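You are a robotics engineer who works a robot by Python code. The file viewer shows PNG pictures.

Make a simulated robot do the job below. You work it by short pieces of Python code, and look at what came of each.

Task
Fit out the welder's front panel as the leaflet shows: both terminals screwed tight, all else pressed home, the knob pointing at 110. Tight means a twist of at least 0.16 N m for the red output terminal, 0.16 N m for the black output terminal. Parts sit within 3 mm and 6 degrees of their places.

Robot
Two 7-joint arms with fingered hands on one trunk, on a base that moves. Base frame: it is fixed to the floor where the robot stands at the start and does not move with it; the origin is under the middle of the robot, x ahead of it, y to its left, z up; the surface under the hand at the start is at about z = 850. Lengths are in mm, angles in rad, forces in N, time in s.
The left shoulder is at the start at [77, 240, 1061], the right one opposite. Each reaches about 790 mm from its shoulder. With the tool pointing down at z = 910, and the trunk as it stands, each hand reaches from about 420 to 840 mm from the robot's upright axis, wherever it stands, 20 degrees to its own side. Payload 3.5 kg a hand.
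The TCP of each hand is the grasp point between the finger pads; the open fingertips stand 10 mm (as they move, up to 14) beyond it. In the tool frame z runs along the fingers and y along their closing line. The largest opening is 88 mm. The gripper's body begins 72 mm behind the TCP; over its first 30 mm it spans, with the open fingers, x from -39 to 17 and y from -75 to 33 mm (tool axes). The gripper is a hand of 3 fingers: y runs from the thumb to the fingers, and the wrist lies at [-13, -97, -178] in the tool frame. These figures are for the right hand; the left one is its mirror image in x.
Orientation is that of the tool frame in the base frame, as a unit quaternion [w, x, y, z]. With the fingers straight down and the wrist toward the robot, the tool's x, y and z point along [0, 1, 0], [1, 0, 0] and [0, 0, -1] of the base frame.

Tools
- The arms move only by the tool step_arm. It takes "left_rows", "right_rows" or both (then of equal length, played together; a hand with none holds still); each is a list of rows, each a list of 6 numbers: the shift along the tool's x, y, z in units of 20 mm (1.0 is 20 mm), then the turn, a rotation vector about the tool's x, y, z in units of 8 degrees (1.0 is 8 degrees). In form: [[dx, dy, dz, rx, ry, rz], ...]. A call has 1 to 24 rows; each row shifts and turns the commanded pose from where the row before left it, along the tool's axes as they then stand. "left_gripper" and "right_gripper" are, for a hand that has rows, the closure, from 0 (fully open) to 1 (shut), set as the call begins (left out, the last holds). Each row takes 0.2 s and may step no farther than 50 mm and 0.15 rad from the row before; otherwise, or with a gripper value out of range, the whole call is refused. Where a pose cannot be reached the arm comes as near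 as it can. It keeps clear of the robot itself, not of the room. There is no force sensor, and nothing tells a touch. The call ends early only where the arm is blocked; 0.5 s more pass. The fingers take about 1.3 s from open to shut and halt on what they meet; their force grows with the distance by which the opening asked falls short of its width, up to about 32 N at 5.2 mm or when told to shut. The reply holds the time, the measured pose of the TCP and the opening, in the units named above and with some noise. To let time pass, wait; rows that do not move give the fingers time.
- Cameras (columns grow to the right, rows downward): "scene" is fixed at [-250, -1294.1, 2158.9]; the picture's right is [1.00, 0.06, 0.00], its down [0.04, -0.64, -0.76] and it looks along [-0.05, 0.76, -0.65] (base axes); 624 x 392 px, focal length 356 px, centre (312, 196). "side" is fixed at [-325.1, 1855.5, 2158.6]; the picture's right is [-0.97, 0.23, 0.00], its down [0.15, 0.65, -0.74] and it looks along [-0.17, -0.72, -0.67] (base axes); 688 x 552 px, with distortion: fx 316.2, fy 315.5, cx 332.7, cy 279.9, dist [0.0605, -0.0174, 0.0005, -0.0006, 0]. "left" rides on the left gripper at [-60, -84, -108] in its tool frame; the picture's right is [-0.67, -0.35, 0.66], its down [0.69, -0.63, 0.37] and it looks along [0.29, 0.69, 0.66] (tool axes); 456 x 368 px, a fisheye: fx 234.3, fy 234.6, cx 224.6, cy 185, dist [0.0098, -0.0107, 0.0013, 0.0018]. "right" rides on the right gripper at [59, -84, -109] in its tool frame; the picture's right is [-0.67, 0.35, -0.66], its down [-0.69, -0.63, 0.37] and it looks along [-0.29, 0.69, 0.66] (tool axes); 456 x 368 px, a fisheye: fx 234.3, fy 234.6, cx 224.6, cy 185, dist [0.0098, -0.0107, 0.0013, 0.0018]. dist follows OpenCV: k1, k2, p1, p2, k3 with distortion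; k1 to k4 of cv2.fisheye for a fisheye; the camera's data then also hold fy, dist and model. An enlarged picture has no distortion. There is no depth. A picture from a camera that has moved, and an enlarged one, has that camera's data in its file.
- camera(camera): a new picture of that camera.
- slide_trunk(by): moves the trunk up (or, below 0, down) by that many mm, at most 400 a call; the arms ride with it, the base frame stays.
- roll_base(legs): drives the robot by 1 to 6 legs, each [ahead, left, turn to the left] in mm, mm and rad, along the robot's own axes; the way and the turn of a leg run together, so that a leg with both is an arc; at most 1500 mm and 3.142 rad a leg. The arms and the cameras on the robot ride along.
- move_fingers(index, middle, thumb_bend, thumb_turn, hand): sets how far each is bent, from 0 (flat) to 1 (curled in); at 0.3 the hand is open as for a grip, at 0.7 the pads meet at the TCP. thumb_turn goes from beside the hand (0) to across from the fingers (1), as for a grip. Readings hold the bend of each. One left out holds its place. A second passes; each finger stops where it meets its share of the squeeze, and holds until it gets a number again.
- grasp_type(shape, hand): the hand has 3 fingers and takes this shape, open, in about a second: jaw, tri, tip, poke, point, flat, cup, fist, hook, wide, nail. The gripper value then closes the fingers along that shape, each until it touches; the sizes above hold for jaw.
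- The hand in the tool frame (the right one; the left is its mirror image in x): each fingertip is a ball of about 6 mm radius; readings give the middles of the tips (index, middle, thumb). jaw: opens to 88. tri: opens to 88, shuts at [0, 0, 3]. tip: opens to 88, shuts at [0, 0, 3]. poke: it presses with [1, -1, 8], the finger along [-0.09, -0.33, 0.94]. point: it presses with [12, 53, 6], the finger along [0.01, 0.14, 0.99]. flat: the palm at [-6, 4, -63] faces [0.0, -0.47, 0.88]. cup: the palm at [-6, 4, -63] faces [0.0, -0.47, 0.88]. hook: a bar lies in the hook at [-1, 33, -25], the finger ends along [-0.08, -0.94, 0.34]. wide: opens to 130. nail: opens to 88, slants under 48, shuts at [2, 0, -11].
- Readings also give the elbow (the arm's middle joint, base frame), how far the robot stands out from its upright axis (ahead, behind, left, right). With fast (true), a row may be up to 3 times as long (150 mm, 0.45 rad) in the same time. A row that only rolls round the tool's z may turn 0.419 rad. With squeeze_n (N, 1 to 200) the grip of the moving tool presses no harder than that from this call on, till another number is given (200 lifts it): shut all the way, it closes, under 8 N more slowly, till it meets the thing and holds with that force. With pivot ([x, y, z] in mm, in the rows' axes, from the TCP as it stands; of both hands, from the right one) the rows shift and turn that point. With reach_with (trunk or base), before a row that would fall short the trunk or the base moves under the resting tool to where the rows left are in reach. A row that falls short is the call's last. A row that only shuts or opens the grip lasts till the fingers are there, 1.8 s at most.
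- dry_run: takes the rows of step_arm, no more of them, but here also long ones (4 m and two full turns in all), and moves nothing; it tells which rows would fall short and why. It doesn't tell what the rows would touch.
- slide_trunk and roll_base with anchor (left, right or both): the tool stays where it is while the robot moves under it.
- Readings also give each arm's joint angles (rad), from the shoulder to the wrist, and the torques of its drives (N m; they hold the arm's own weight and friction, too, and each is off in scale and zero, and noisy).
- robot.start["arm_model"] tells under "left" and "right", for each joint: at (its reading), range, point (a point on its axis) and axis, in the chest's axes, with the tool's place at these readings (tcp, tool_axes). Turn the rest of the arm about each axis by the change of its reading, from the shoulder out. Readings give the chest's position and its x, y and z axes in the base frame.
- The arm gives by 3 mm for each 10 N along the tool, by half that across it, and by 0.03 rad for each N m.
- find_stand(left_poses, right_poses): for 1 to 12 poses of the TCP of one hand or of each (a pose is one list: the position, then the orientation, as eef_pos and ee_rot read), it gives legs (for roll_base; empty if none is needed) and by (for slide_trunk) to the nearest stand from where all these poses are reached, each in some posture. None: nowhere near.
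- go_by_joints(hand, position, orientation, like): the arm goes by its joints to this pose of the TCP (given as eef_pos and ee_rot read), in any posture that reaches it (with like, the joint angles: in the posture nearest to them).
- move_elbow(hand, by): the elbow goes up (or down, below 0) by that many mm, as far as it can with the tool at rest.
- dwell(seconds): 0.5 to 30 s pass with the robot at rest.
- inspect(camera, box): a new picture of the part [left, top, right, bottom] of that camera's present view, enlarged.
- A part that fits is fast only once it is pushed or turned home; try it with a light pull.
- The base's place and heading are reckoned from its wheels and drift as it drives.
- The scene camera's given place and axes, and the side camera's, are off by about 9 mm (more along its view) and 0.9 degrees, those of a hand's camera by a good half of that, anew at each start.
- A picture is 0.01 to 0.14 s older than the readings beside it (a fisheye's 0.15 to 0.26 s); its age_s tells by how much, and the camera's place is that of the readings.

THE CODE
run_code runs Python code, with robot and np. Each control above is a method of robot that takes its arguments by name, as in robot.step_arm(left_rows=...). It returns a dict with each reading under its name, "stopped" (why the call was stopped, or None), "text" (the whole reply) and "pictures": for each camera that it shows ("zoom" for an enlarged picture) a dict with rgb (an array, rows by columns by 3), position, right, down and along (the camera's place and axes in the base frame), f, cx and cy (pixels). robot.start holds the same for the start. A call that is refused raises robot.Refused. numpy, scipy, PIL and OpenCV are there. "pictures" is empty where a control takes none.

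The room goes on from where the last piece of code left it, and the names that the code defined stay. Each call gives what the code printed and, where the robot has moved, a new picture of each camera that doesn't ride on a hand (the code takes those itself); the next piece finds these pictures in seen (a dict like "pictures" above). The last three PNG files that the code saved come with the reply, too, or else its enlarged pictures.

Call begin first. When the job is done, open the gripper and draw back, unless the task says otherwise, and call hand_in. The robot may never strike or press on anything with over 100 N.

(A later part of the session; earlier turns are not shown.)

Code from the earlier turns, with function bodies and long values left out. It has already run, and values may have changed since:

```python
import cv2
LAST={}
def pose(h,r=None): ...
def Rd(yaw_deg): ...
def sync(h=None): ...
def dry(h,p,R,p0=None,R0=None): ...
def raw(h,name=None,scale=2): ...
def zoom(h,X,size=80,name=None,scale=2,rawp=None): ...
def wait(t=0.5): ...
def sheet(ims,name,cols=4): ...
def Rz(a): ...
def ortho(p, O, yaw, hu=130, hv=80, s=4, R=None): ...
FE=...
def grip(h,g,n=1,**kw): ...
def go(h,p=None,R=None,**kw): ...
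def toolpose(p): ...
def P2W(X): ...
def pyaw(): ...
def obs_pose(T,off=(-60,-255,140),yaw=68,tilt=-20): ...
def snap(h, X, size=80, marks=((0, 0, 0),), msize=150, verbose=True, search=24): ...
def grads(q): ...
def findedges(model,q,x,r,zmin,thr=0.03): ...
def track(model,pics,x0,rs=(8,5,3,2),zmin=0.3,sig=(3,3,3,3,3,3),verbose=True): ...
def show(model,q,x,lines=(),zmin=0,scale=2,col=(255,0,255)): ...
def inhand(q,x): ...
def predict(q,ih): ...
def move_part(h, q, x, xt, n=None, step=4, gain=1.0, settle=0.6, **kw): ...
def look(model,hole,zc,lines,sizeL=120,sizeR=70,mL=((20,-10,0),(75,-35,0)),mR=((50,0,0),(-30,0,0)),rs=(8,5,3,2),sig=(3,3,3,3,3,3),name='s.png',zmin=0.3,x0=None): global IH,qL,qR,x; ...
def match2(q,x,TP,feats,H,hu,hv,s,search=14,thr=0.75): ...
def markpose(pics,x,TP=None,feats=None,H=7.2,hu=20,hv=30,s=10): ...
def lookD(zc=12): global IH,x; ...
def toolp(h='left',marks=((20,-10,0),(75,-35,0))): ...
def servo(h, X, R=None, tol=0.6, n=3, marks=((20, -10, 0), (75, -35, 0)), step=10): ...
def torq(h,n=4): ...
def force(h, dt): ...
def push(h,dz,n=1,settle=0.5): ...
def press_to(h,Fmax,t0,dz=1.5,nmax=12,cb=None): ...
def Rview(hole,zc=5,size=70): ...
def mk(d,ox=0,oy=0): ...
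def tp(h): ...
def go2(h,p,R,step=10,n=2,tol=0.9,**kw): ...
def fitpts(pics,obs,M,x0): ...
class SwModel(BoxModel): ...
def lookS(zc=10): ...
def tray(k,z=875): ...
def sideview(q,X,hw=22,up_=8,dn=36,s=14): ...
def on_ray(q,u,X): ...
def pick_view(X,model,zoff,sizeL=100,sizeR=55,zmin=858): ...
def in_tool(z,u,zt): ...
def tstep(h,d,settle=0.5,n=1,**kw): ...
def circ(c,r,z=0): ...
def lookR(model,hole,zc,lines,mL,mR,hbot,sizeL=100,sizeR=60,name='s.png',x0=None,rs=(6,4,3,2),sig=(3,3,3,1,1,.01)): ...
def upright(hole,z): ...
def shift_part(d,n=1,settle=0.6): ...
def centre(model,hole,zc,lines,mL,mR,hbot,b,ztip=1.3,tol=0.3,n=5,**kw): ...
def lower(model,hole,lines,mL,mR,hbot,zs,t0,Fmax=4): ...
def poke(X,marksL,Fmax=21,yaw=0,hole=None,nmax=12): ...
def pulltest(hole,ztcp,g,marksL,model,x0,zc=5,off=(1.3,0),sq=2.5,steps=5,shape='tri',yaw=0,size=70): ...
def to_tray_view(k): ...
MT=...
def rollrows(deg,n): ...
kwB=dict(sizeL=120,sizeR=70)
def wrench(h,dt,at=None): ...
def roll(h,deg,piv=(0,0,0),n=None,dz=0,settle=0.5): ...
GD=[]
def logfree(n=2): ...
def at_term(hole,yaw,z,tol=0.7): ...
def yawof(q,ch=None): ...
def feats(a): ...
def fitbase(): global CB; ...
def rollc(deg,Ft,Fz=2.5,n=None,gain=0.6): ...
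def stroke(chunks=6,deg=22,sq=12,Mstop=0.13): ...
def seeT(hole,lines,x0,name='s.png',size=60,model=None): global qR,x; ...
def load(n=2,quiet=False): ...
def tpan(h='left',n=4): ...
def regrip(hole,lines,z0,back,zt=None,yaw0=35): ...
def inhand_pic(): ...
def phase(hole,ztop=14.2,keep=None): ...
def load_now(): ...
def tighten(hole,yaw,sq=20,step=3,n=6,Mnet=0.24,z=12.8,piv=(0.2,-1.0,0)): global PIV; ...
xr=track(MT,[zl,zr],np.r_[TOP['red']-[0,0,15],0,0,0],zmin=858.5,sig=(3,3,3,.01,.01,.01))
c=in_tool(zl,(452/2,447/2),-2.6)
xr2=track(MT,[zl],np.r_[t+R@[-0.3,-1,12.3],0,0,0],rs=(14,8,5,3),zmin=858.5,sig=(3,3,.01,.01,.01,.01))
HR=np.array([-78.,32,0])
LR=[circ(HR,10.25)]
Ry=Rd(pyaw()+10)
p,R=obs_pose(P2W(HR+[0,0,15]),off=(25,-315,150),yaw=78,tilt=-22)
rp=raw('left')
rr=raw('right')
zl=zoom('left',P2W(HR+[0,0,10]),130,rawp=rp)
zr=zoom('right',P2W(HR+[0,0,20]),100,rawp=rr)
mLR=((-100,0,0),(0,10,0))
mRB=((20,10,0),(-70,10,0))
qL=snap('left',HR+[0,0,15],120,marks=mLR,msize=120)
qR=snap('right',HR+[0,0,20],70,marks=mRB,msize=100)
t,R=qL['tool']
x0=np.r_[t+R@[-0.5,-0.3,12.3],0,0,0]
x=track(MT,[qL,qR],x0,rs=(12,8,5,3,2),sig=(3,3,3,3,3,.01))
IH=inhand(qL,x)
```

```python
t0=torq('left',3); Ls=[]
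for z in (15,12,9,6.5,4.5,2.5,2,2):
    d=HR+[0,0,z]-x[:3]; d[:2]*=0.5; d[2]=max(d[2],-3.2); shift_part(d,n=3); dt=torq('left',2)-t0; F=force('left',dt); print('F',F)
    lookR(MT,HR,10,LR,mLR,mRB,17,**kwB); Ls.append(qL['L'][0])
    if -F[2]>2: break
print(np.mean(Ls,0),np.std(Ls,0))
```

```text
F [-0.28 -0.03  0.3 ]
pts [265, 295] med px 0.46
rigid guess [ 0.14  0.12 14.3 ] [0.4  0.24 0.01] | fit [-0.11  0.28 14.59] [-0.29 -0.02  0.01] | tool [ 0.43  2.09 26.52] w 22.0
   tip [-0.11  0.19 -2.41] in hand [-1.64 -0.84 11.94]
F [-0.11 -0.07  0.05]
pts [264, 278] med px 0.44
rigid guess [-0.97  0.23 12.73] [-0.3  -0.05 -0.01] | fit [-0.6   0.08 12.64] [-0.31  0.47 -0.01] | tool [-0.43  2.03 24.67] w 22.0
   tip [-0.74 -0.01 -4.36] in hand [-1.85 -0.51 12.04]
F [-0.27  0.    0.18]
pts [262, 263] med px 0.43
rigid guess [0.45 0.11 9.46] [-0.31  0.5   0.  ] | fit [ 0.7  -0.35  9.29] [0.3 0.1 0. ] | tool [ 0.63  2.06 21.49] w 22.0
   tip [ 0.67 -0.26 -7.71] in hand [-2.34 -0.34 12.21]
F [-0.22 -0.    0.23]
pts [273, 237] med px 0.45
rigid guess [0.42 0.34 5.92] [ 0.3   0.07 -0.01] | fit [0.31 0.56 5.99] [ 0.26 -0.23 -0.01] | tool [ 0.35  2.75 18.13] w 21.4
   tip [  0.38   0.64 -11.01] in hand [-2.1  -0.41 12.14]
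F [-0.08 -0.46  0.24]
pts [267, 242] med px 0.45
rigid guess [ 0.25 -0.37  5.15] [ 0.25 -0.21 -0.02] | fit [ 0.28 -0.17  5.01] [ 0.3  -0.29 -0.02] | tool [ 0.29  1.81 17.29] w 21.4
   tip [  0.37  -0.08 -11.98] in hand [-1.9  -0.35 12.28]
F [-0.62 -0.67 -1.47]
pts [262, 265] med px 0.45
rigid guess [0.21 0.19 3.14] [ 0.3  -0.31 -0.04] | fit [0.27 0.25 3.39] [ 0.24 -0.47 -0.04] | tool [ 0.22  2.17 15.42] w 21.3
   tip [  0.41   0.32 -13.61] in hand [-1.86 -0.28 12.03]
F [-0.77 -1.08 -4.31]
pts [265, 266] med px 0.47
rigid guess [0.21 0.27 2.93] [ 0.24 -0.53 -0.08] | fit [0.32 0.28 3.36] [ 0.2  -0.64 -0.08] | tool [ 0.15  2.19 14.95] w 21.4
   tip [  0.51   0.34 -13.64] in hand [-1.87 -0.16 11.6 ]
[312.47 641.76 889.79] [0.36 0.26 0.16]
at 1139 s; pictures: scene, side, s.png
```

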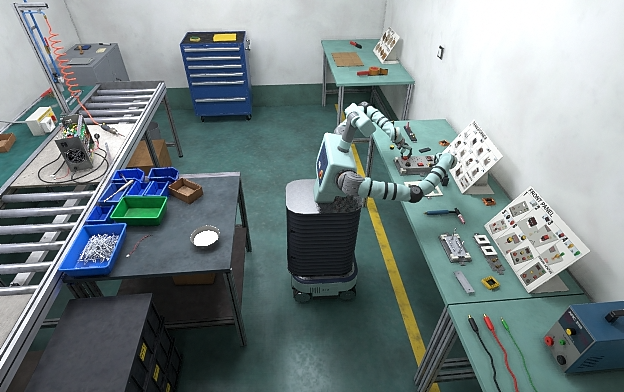

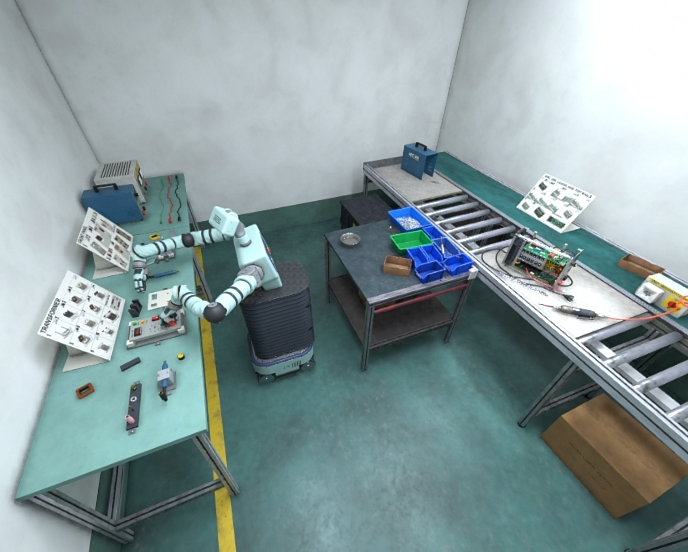

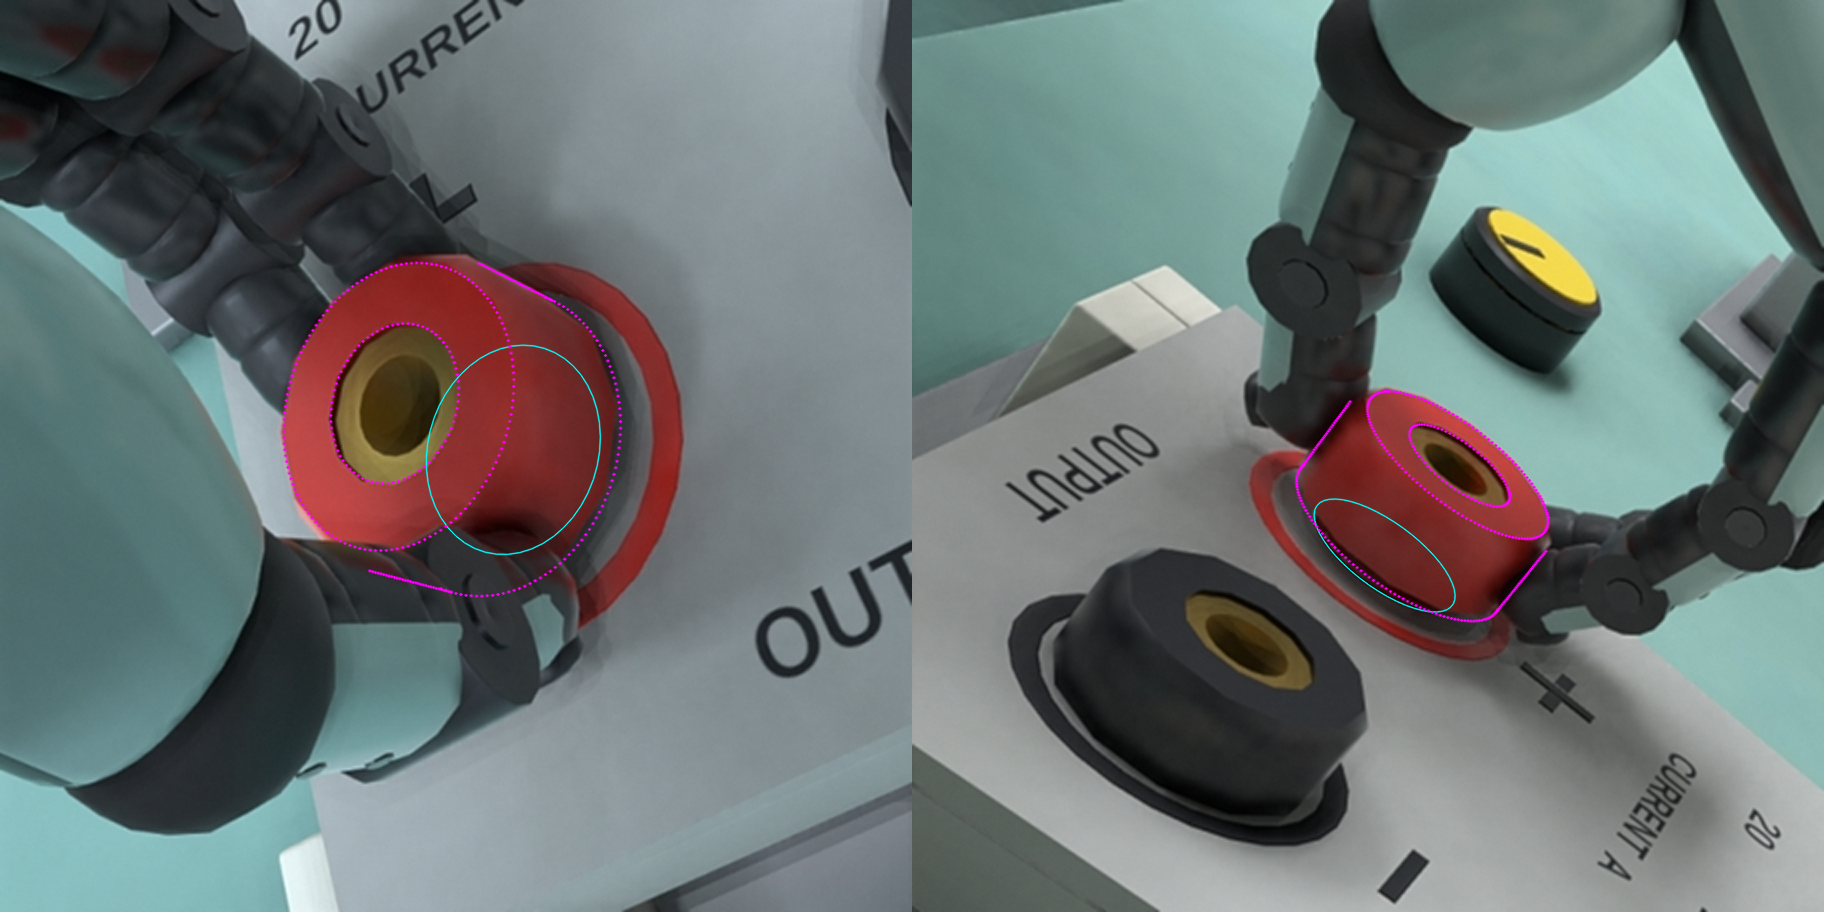

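```python
PL=(np.mean(Ls,0),Rz(10.65))
im0=seeT(HR,LR,np.r_[HR[:2]+[0.1,0],3.4,0,0,0],size=50)
PIV=np.array([-1.5,-0.7,0])
for i in range(4):
    roll('left',25,PIV,dz=0.1); print(LAST['left_joint torques'],LAST['left_joint angles'],LAST['left_width'])
a=zoom('right',P2W(HR+[0,-20,8]),100)['rgb']
tstep('left',[0,0,-1.5],n=1,settle=0.5); grip('left',0.52); wait(0.5)
b_=zoom('right',P2W(HR+[0,-20,8]),100)['rgb']; c_=zoom('left',P2W(HR+[0,-20,8]),160)['rgb']
GD_B=GD; GD=[]; PIV=np.array([-1.0,-1.0,0])
at_term(HR,-97,15,tol=1.2); logfree()
for i in range(7):
    roll('left',-19,PIV,settle=0); logfree()
    if i==4: im1=seeT(HR,LR,np.r_[HR[:2]+[0.1,0],3.0,0,0,0],size=50)
print(LAST['left_joint angles'])
for i in range(7):
    roll('left',19,PIV,settle=0); logfree()
fitbase()
sheet([im0,a,b_,c_,im1],'s.png',3)
```

```text
z 3.45 xy [0.1 0. ] panel [312.7  641.42 890.98] [-0.09 -0.03 10.59]
[7.06, 3.51, 4.46, 0.19, 0.18, 0.22, -0.06] [1.588, 1.524, -1.33, 2.133, 1.477, -1.11, 1.239] 22.3
[7.88, 4.46, 5.11, -0.13, 0.09, 0.08, -0.08] [1.52, 1.545, -1.276, 2.005, 1.824, -0.897, 0.422] 22.3
[7.81, 4.42, 4.42, 0.74, 0.29, -0.22, -0.04] [1.447, 1.47, -1.192, 1.817, 2.285, -1.033, -0.286] 22.2
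[9.36, 5.64, 5.0, 0.78, 0.36, -0.27, 0.01] [1.428, 1.339, -1.119, 1.609, 2.592, -1.398, -0.677] 21.4
at [ 1.25 -0.01 14.38] [-0.09  0.3  -0.28]
   z 2.97 xy [0.1 0. ] panel [312.47 641.28 890.93] [-0.02 -0.   10.67]
[1.806, 1.276, -1.525, 2.103, 1.679, -1.873, 2.512]
resid [0.17 0.14 0.05 0.11 0.03 0.04 0.02]
at 1184 s; pictures: scene, side, s.png
```

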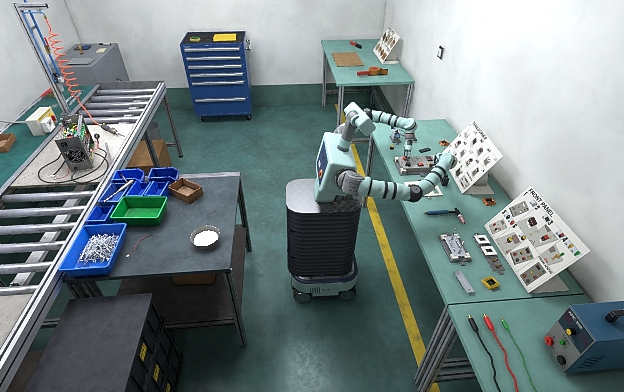

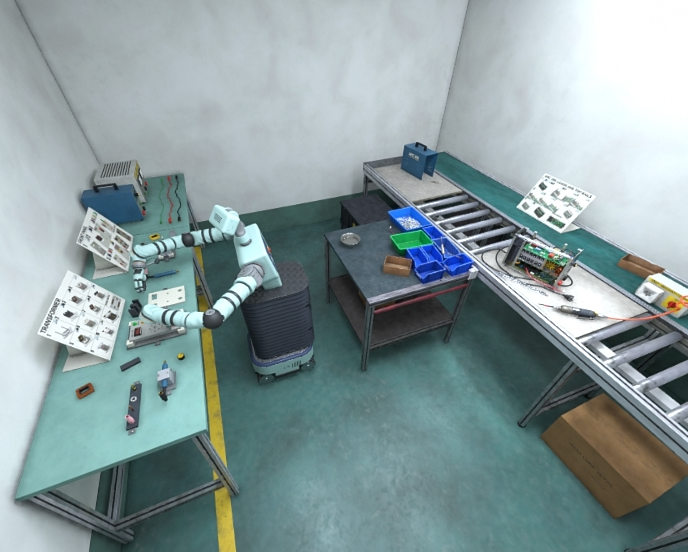

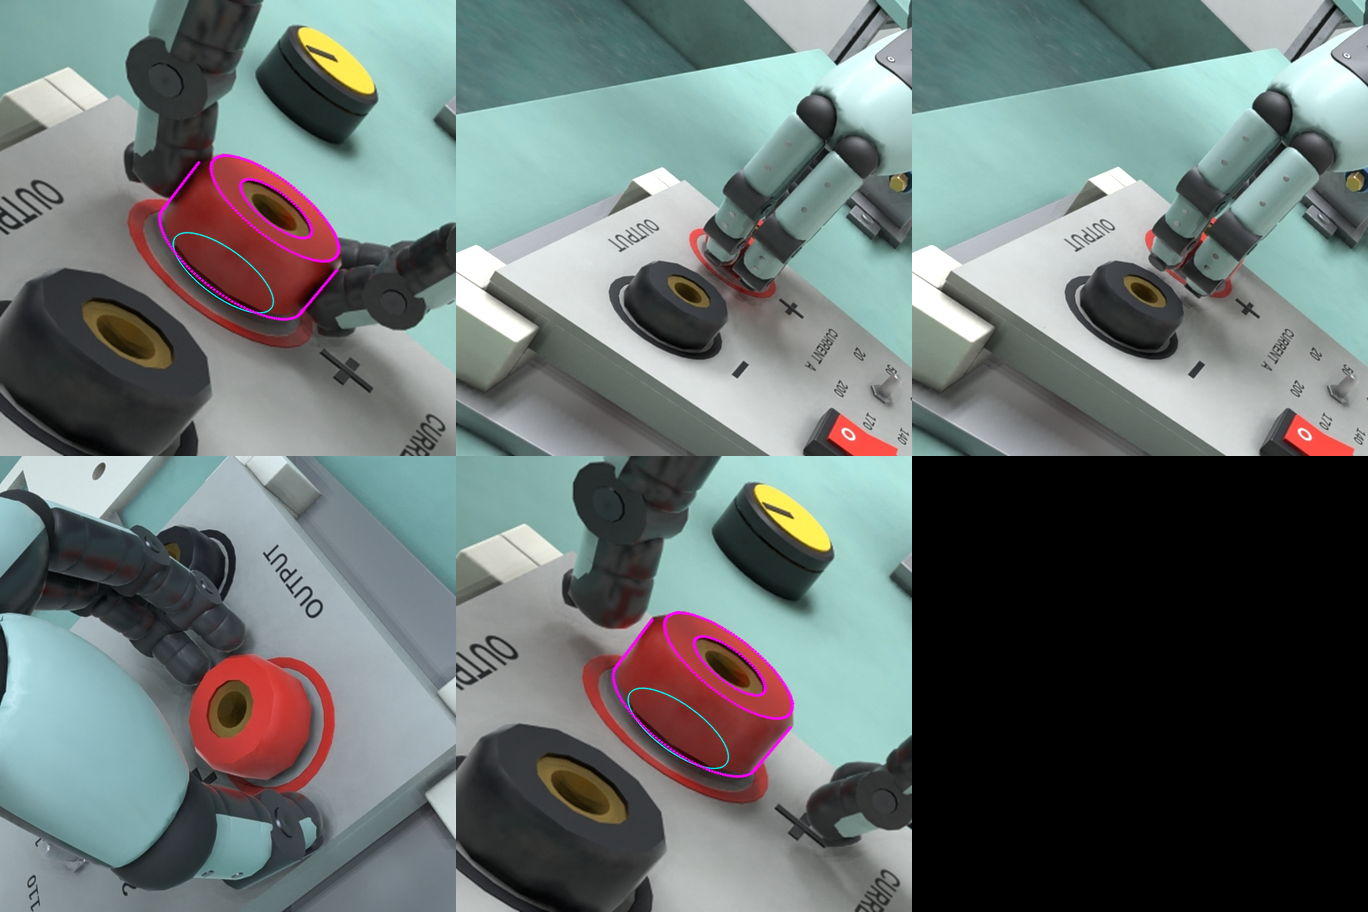

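```python
PIV=np.array([-0.9,-1.1,0]); ims=[]; z0=3.0; tot=132
for k in range(3):
    ims.append(regrip(HR,LR,z0,tot)); z0=x[2]-0.55
    tot,tight=stroke(chunks=4,deg=33,Mstop=0.12)
    if tight: break
sheet(ims,'s.png',3)
```

```text
z 3.12 xy [ 0.  -0.2] panel [312.47 641.43 890.93] [-0.07 -0.03 10.67]
at [-0.5   0.3  14.62] [-0.3   0.27  0.03]
yaw 35 F tool [-0.5 -0.4 -1.2] M tool [-0.06  0.03 -0.06] TWIST -0.033 w 22.9
yaw 2 F tool [-0.4 -0.1  0.1] M tool [-0.    0.05  0.  ] TWIST 0.039 w 22.9
yaw -31 F tool [-0.5  0.1  2. ] M tool [-0.01 -0.    0.03] TWIST 0.032 w 21.4
yaw -64 F tool [-0.8 -1.4  0.3] M tool [-0.    0.07 -0.04] TWIST 0.018 w 21.3
yaw -97 F tool [-3.  -1.3  1.4] M tool [ 0.01 -0.02  0.06] TWIST 0.042 w 21.8
   z 2.57 xy [ 0.  -0.2] panel [312.62 642.05 890.81] [ 0.01  0.   10.65]
at [ 0.16 -0.52 14.64] [-0.24 -0.24 -0.05]
yaw 36 F tool [-0.3  0.6  0.2] M tool [-0.11  0.11 -0.07] TWIST 0.018 w 20.5
yaw 2 F tool [1.6 0.7 2.6] M tool [ 0.04  0.08 -0.  ] TWIST 0.059 w 20.8
yaw -31 F tool [ 2.5  0.3 -0.4] M tool [0.03 0.04 0.01] TWIST 0.037 w 20.1
yaw -63 F tool [ 0.7  0.2 -0.4] M tool [ 0.02  0.03 -0.03] TWIST -0.005 w 21.6
yaw -97 F tool [ 0.9 -1.4  4.1] M tool [ 0.05 -0.09  0.08] TWIST 0.018 w 20.0
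   z 1.99 xy [ 0.  -0.2] panel [312.98 642.41 890.82] [ 0.01 -0.01 10.65]
at [ 1.29  0.59 14.21] [ 0.17  0.15 -0.36]
yaw 35 F tool [-0.8  0.7 -0.2] M tool [-0.03  0.07 -0.04] TWIST 0.012 w 20.5
yaw 2 F tool [-0.3 -0.2  1.8] M tool [ 0.03  0.07 -0.  ] TWIST 0.052 w 21.9
yaw -31 F tool [ 0.6 -1.3  0.3] M tool [ 0.11  0.05 -0.03] TWIST 0.002 w 21.9
yaw -64 F tool [-0.3 -1.1 -0.2] M tool [-0.    0.03 -0.04] TWIST -0.015 w 21.8
yaw -97 F tool [-0.3  0.2  2.4] M tool [ 0.02 -0.02  0.02] TWIST 0.008 w 21.9
at 1245 s; pictures: scene, side, s.png
```

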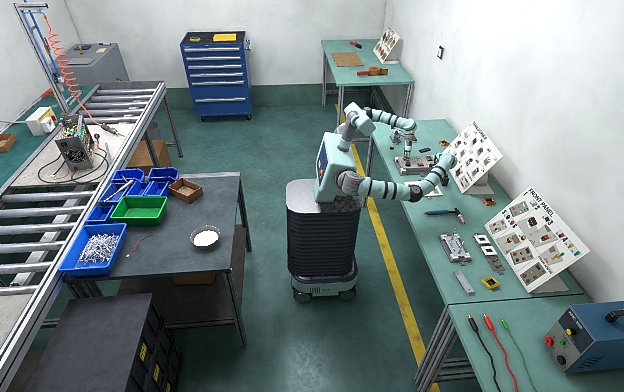

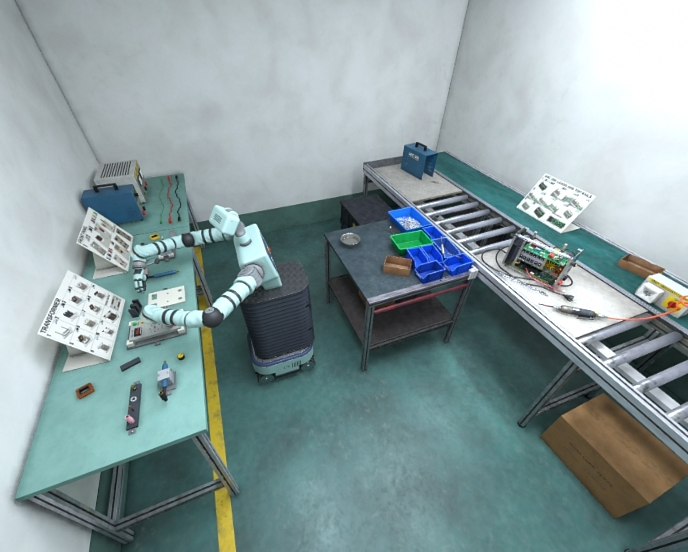

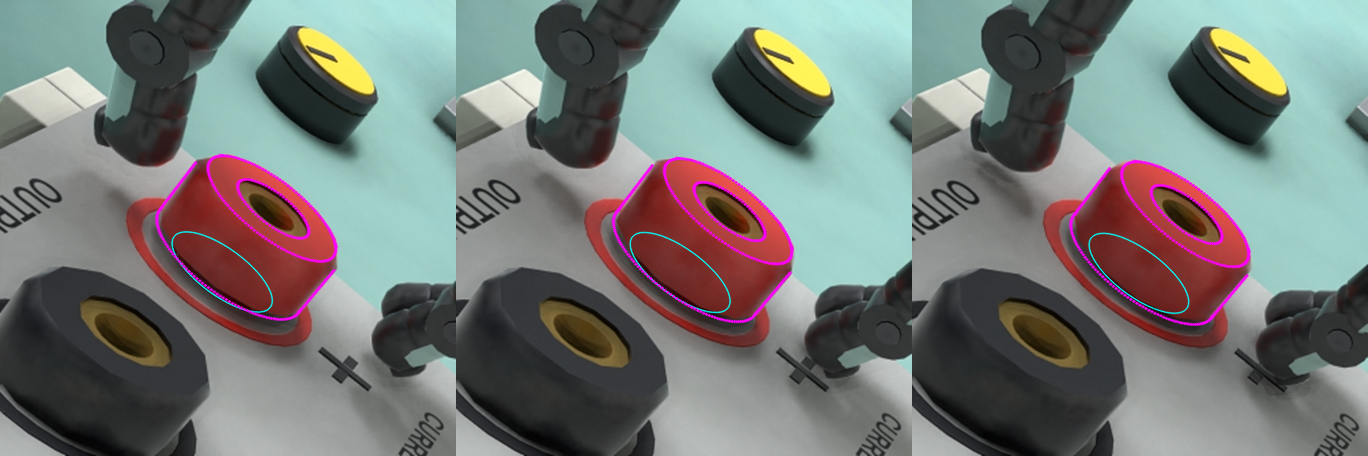

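```python
ims=[]
for k in range(3):
    ims.append(regrip(HR,LR,z0,tot)); z0=x[2]-0.55
    tot,tight=stroke(chunks=4,deg=33,Mstop=0.11) if k<2 else stroke(chunks=6,deg=22,Mstop=0.1)
    if tight: break
sheet(ims,'s.png',3)
```

```text
z 1.46 xy [ 0.  -0.2] panel [312.94 641.88 890.87] [ 0.01 -0.01 10.57]
at [ 0.3  -0.07 13.22] [ 0.09  0.25 -0.19]
yaw 35 F tool [-1.3  0.2 -0.1] M tool [-0.03  0.11 -0.06] TWIST 0.029 w 20.9
yaw 2 F tool [-1.3  0.2  2.9] M tool [0.05 0.04 0.04] TWIST 0.071 w 20.7
yaw -31 F tool [-1.3 -1.   1.4] M tool [-0.    0.05  0.  ] TWIST 0.036 w 20.5
yaw -64 F tool [-1.3 -0.5  2.1] M tool [ 0.11 -0.07  0.08] TWIST 0.030 w 21.3
yaw -97 F tool [-3.1  0.   2.2] M tool [ 0.04 -0.09  0.1 ] TWIST 0.041 w 22.1
   z 0.93 xy [ 0.  -0.2] panel [312.53 642.12 890.88] [ 0.02  0.01 10.67]
at [ 1.63  0.67 12.6 ] [-0.22 -0.05  0.23]
yaw 35 F tool [-0.4 -1.1 -0.7] M tool [-0.02  0.12 -0.06] TWIST 0.031 w 21.1
yaw 2 F tool [1.7 1.1 0.2] M tool [ 0.02  0.1  -0.02] TWIST 0.058 w 21.0
yaw -31 F tool [ 3.   0.4 -0.5] M tool [ 0.11  0.08 -0.01] TWIST 0.052 w 20.9
yaw -64 F tool [ 3.1 -1.6  1.9] M tool [ 0.16 -0.04  0.03] TWIST -0.003 w 21.0
yaw -97 F tool [ 1.5 -2.7  1.8] M tool [ 0.09 -0.11  0.07] TWIST -0.008 w 20.9
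   z 0.35 xy [ 0.  -0.2] panel [313.62 642.39 890.78] [ 0.03  0.01 10.65]
at [ 0.22 -0.   13.09] [ 0.15 -0.11  0.16]
yaw 35 F tool [-0.7 -0.4  0.6] M tool [ 0.01  0.13 -0.08] TWIST 0.020 w 21.1
yaw 13 F tool [-0.9  0.3  0.2] M tool [ 0.03  0.14 -0.04] TWIST 0.065 w 20.7
yaw -9 F tool [-0.7  0.7  0.2] M tool [ 0.09  0.15 -0.04] TWIST 0.071 w 20.7
yaw -31 F tool [ 1.3 -2.1  1.7] M tool [ 0.12  0.07 -0.01] TWIST 0.042 w 20.2
yaw -53 F tool [ 2.  -1.1  1.9] M tool [ 0.13 -0.04  0.07] TWIST 0.046 w 20.2
yaw -75 F tool [-0.2 -2.9  1.8] M tool [ 0.12 -0.14  0.14] TWIST 0.029 w 20.7
yaw -97 F tool [-2.  -2.9  0.7] M tool [ 0.05 -0.14  0.14] TWIST 0.035 w 21.0
at 1312 s; pictures: scene, side, s.png
```

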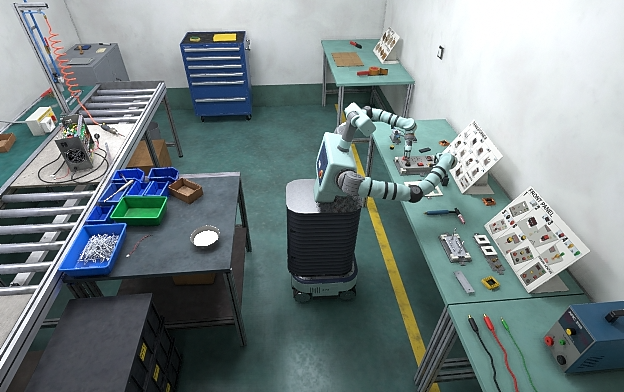

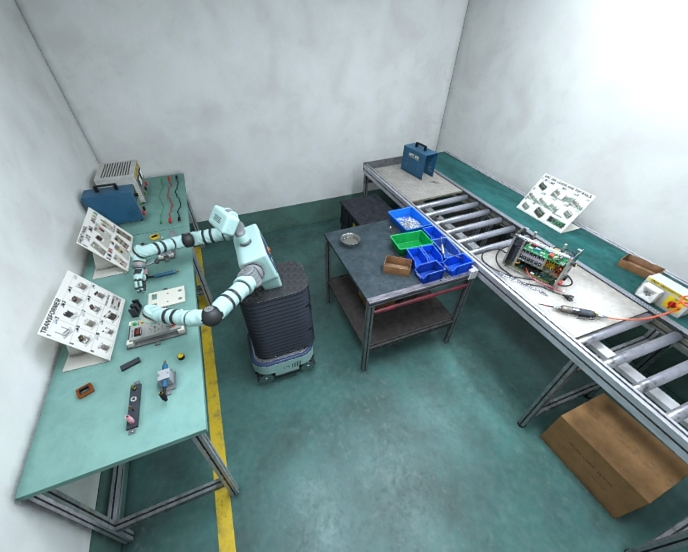

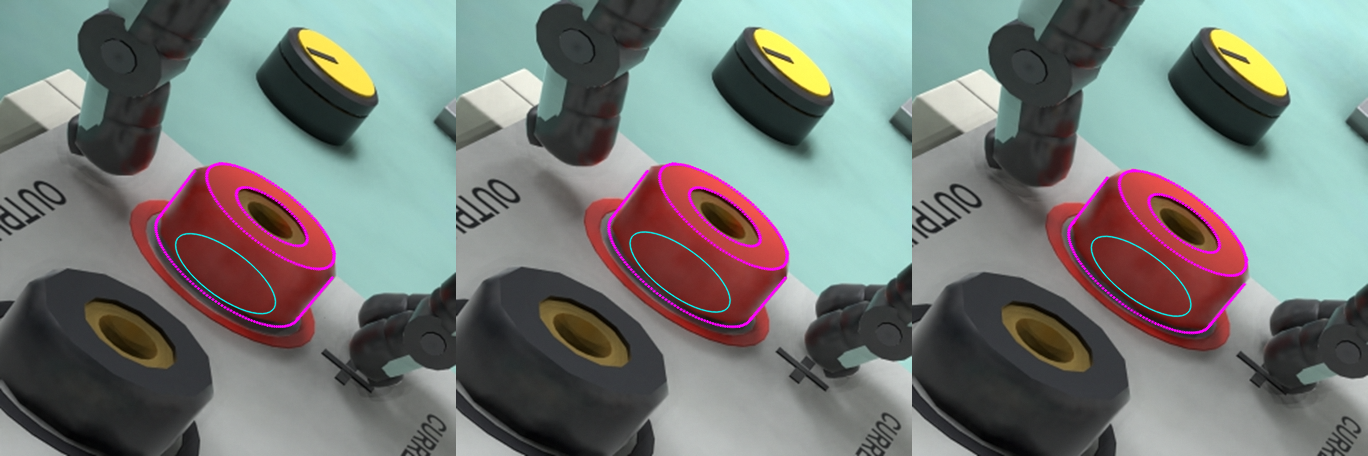

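```python
PIV=np.array([-0.3,-1.1,0])
ims=[regrip(HR,LR,z0,tot)]; z0=x[2]-0.5
tot,tight=stroke(chunks=13,deg=10,Mstop=0.125)
sheet(ims,'s.png',1); print(LAST['left_fingertips'])
```

```text
z -0.13 xy [ 0.  -0.2] panel [312.75 642.06 890.76] [-0.04 -0.02 10.64]
at [ 0.47 -0.05 13.12] [ 0.16 -0.07 -0.23]
yaw 35 F tool [-0.1  0.3  0.7] M tool [-0.04  0.19 -0.11] TWIST 0.032 w 23.0
yaw 25 F tool [-0.6  0.5  2.2] M tool [ 0.01  0.15 -0.05] TWIST 0.062 w 22.8
yaw 15 F tool [-0.1  3.   0.4] M tool [ 0.02  0.21 -0.09] TWIST 0.068 w 22.4
yaw 5 F tool [0.4 2.  1.5] M tool [0.08 0.13 0.01] TWIST 0.107 w 21.6
yaw -5 F tool [-1.   1.2  2.9] M tool [ 0.03  0.16 -0.06] TWIST 0.054 w 23.7
yaw -15 F tool [-0.9  1.9  3.2] M tool [ 0.17  0.16 -0.04] TWIST 0.080 w 23.1
yaw -25 F tool [-0.1  1.3  2.6] M tool [0.25 0.07 0.03] TWIST 0.077 w 22.7
yaw -35 F tool [0.  1.2 3. ] M tool [ 0.2   0.12 -0.05] TWIST 0.041 w 23.4
yaw -45 F tool [0.6 0.8 0.2] M tool [ 0.16 -0.02  0.06] TWIST 0.041 w 23.3
yaw -55 F tool [-1.5 -1.   0.4] M tool [ 0.15 -0.03  0.06] TWIST 0.031 w 22.8
yaw -65 F tool [-0.8 -0.1  2.8] M tool [ 0.11 -0.07  0.06] TWIST 0.012 w 22.3
yaw -75 F tool [-2.3 -0.7  2.6] M tool [ 0.11 -0.13  0.12] TWIST 0.019 w 22.2
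yaw -85 F tool [ 0.1 -2.1  2.2] M tool [ 0.09 -0.1   0.06] TWIST -0.014 w 21.7
yaw -95 F tool [ 0.1 -2.6  1.7] M tool [ 0.06 -0.07  0.06] TWIST 0.010 w 21.7
[[-7.3, 16.5, 3.7], [6.9, 15.1, 3.7], [-1.4, -19.1, 1.8]]
at 1348 s; pictures: scene, side, s.png
```

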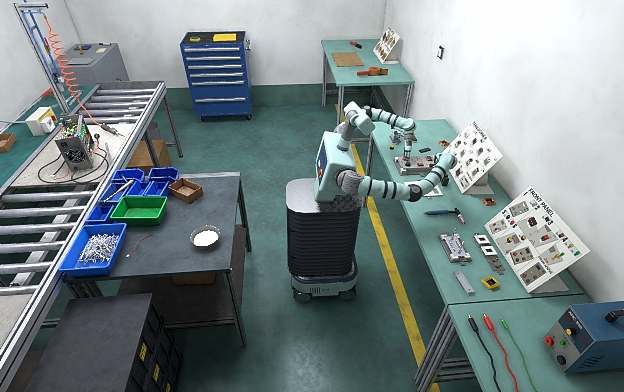

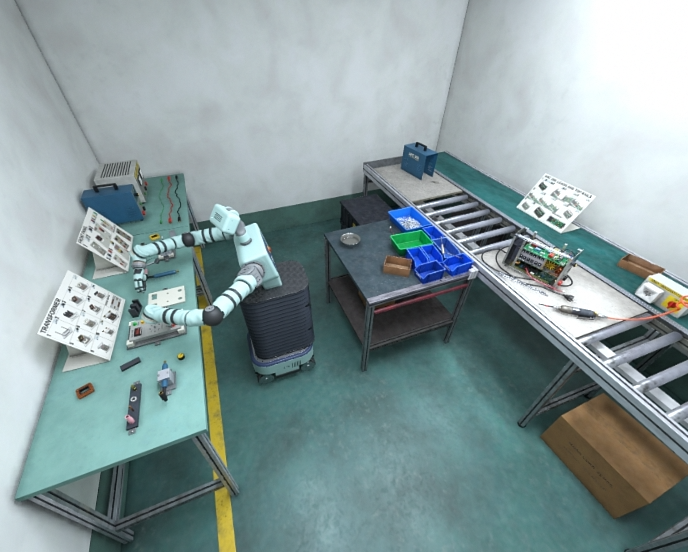

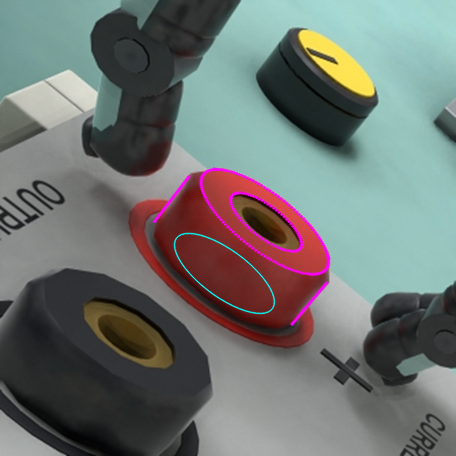

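```python
grip('left',0.52); tstep('left',[0,0,-1.5],n=1,settle=0); GD=[]; logfree(3)
for i in range(7):
    roll('left',-130/7,PIV,settle=0); logfree(3)
    if i==4: im=seeT(HR,LR,np.r_[HR[:2]+[0,-0.2],z0,0,0,0],size=50)
fitbase(); at_term(HR,35,13.0,tol=0.9); load(3)
tot,tight=stroke(chunks=14,deg=7,Mstop=0.1)
sheet([im],'s.png',1); print(LAST['left_fingertips'])
```

```text
z -0.7 xy [ 0.  -0.2] panel [312.4  642.3  890.93] [-0.   -0.01 10.66]
resid [0.11 0.18 0.06 0.1  0.01 0.02 0.01]
at [ 0.4  -1.09 13.28] [-0.37  0.26  0.06]
yaw 35 F tool [-0.  -0.1 -0.1] M tool [-0.   -0.01 -0.  ] TWIST -0.006 w 41.9
yaw 35 F tool [0.3 0.7 0.1] M tool [0.02 0.01 0.  ] TWIST 0.010 w 22.6
yaw 28 F tool [ 1.9  1.  -0.9] M tool [ 0.03  0.03 -0.01] TWIST 0.019 w 22.4
yaw 21 F tool [ 1.3  0.8 -0.5] M tool [0.05 0.01 0.04] TWIST 0.053 w 23.0
yaw 14 F tool [-0.4  0.7 -0.8] M tool [ 0.03  0.03 -0.  ] TWIST 0.023 w 23.5
yaw 7 F tool [-0.4  0.4  2.1] M tool [ 0.03  0.05 -0.  ] TWIST 0.037 w 23.6
yaw 0 F tool [-0.2 -0.1  1.9] M tool [0.   0.02 0.  ] TWIST 0.019 w 23.8
yaw -7 F tool [-0.5  0.4  2.5] M tool [-0.   -0.01  0.02] TWIST 0.017 w 23.7
yaw -14 F tool [ 1.  -0.4  3.8] M tool [-0.03 -0.01 -0.01] TWIST -0.012 w 23.7
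yaw -21 F tool [-0.1  0.1  4.2] M tool [-0.06 -0.04  0.05] TWIST 0.024 w 23.7
yaw -28 F tool [-0.   0.3  3.3] M tool [-0.06  0.04  0.05] TWIST 0.082 w 23.5
yaw -34 F tool [-1.3  2.   2.4] M tool [-0.    0.06  0.04] TWIST 0.090 w 23.1
yaw -41 F tool [-0.5  0.1  1.6] M tool [0.   0.02 0.13] TWIST 0.146 w 23.8
twist rising
[[-7.1, 16.2, 2.7], [6.1, 15.8, 2.9], [-0.2, -20.0, 1.8]]
at 1396 s; pictures: scene, side, s.png
```

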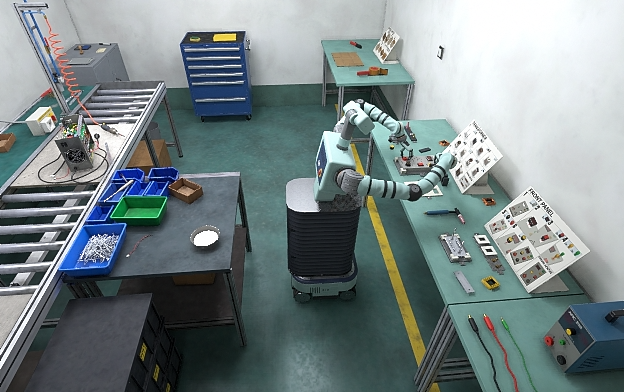

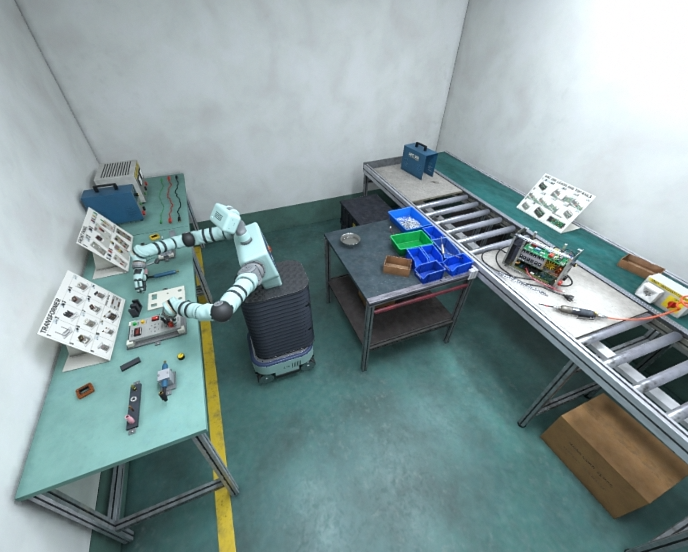

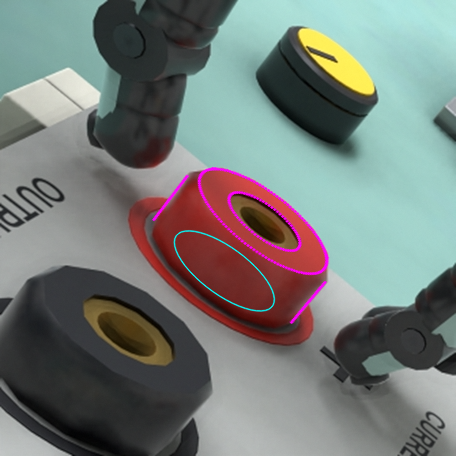

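```python
def phase(hole,ztop=14.2,keep=None):
    rp=raw('left'); z=zoom('left',PL[0]+PL[1]@(hole+[0,0,ztop]),70,rawp=rp)
    im=ortho(z,PL[0]+PL[1]@(hole+[0,0,ztop]),0,hu=18,hv=18,s=10,R=PL[1]).astype(np.float32)
    m=im[...,1]-im[...,2]; m=cv2.GaussianBlur(m,(0,0),1.2)
    bw=((m>14)&(im[...,0]>im[...,1])).astype(np.uint8); bw=cv2.morphologyEx(bw,cv2.MORPH_OPEN,np.ones((5,5),np.uint8))
    cs,_=cv2.findContours(bw,cv2.RETR_EXTERNAL,cv2.CHAIN_APPROX_NONE); c=max(cs,key=cv2.contourArea)[:,0].astype(float)
    c0=c.mean(0); d=c-c0; a=np.arctan2(-d[:,0],-d[:,1]); r=np.hypot(*d.T)
    A=np.column_stack([np.ones_like(a)]+[f(k*a) for k in (1,2,3,4,12) for f in (np.cos,np.sin)]); s=np.linalg.lstsq(A,r,rcond=None)[0]
    if keep is not None: keep.append(im.astype(np.uint8))
    return float(round(np.degrees(np.arctan2(s[-1],s[-2]))/12,1)),float(round(np.hypot(s[-1],s[-2]),2))
grip('left',0.52); tstep('left',[0,0,-1],n=1,settle=0); roll('left',-59,PIV)
tighten(HR,18,Mnet=0.27,n=10,z=13.2,piv=(0.6,-1.0,0),step=3.5)
```

```text
at [-2.   -1.27 12.19] [0.08 0.03 0.09]
yaw 18 F tool [-0.3  0.4  0.5] M tool [ 0.01  0.04 -0.01] TWIST 0.017 w 42.2
phase (-1.5, 0.66)
gripped [-1.   1.1  0.1] 0.003 [[-8.3, 15.7, 2.6], [6.5, 16.1, 2.9], [0.0, -18.8, 1.7]]
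F [-0.2  0.2 -1.1] net twist 0.040 phase -1.9 w 21.8 [[-8.3, 15.7, 2.6], [6.5, 16.1, 2.9], [-1.4, -18.9, 1.9]]
F [-0.1 -0.7  2.3] net twist 0.065 phase -1.9 w 21.0 [[-7.2, 17.0, 2.3], [8.3, 16.1, 3.7], [-2.2, -18.1, 2.2]]
F [-0.8  0.5  0.4] net twist 0.072 phase -1.2 w 20.7 [[-7.2, 17.0, 2.3], [8.3, 16.1, 3.7], [-2.9, -17.6, 1.7]]
F [-1.6 -0.   1.4] net twist 0.143 phase -3.5 w 21.0 [[-7.2, 17.0, 2.3], [8.3, 16.1, 3.7], [-2.9, -17.6, 1.7]]
F [-1.5  1.5  0.4] net twist 0.200 phase -7.2 w 20.5 [[-8.3, 16.3, 3.8], [7.9, 14.9, 3.1], [-1.6, -18.2, 2.1]]
F [-3.1  0.8  2.6] net twist 0.256 phase -10.5 w 21.2 [[-8.3, 16.3, 3.8], [8.8, 16.2, 2.8], [-1.6, -18.2, 2.1]]
F [-2.7 -1.7  2.2] net twist 0.213 phase -13.5 w 21.3 [[-8.3, 16.3, 3.8], [8.8, 16.2, 2.8], [-1.6, -18.2, 2.1]]
F [-1.   0.4  2. ] net twist 0.276 phase 12.4 w 21.6 [[-9.3, 16.4, 2.5], [8.8, 16.2, 2.8], [-1.6, -18.2, 2.1]]
yaw -9 F tool [-1.4  0.9  2.3] M tool [-0.01  0.12  0.22] TWIST 0.306 w 21.6
released, phase (13.5, 0.66)
yaw -10 F tool [-0.2  0.2  0.2] M tool [ 0.    0.03 -0.04] TWIST -0.015 w 43.6
at 1417 s; pictures: scene, side, s.png
```

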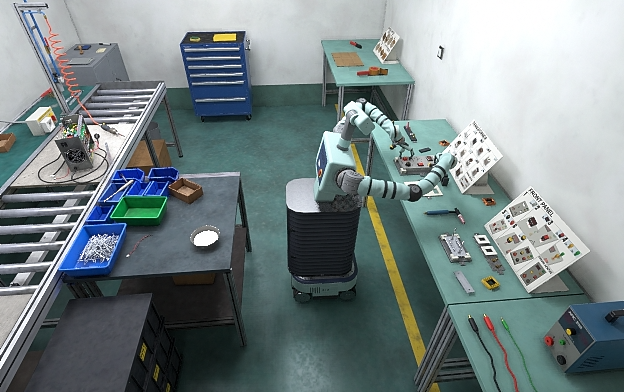

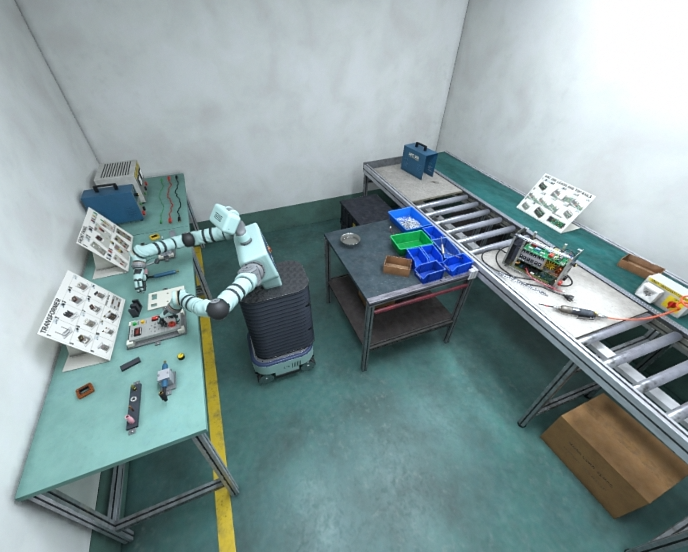

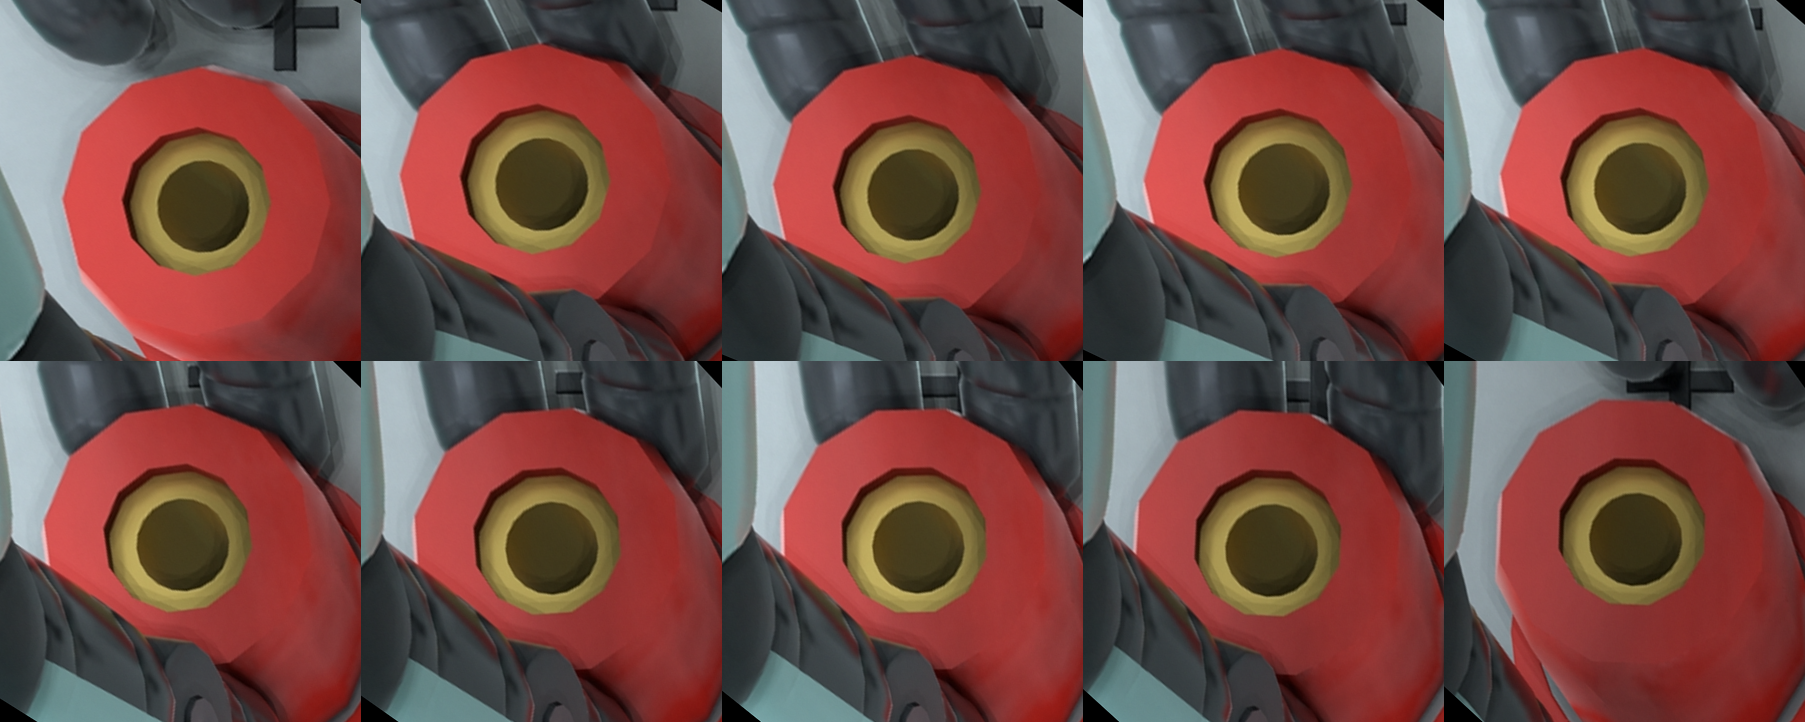

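```python
tstep('left',[0,0,-80],n=6)
for k in ['red','redb']: FE.pop(k,None)
K0=np.array([176,850,865.])
rp=raw('left'); rr=raw('right')
zl=zoom('left',K0,70,rawp=rp); zr=zoom('right',K0,50,rawp=rr)
HS=np.array([2.,20,0])
sl=zoom('left',P2W(HS+[0,0,6]),45,rawp=rp); sr=zoom('right',P2W(HS+[0,0,6]),40,rawp=rr)
sheet([rp['rgb'],zl['rgb'],sl['rgb'],rr['rgb'],zr['rgb'],sr['rgb']],'s.png',3)
```

```text
at 1419 s; pictures: scene, side, s.png
```

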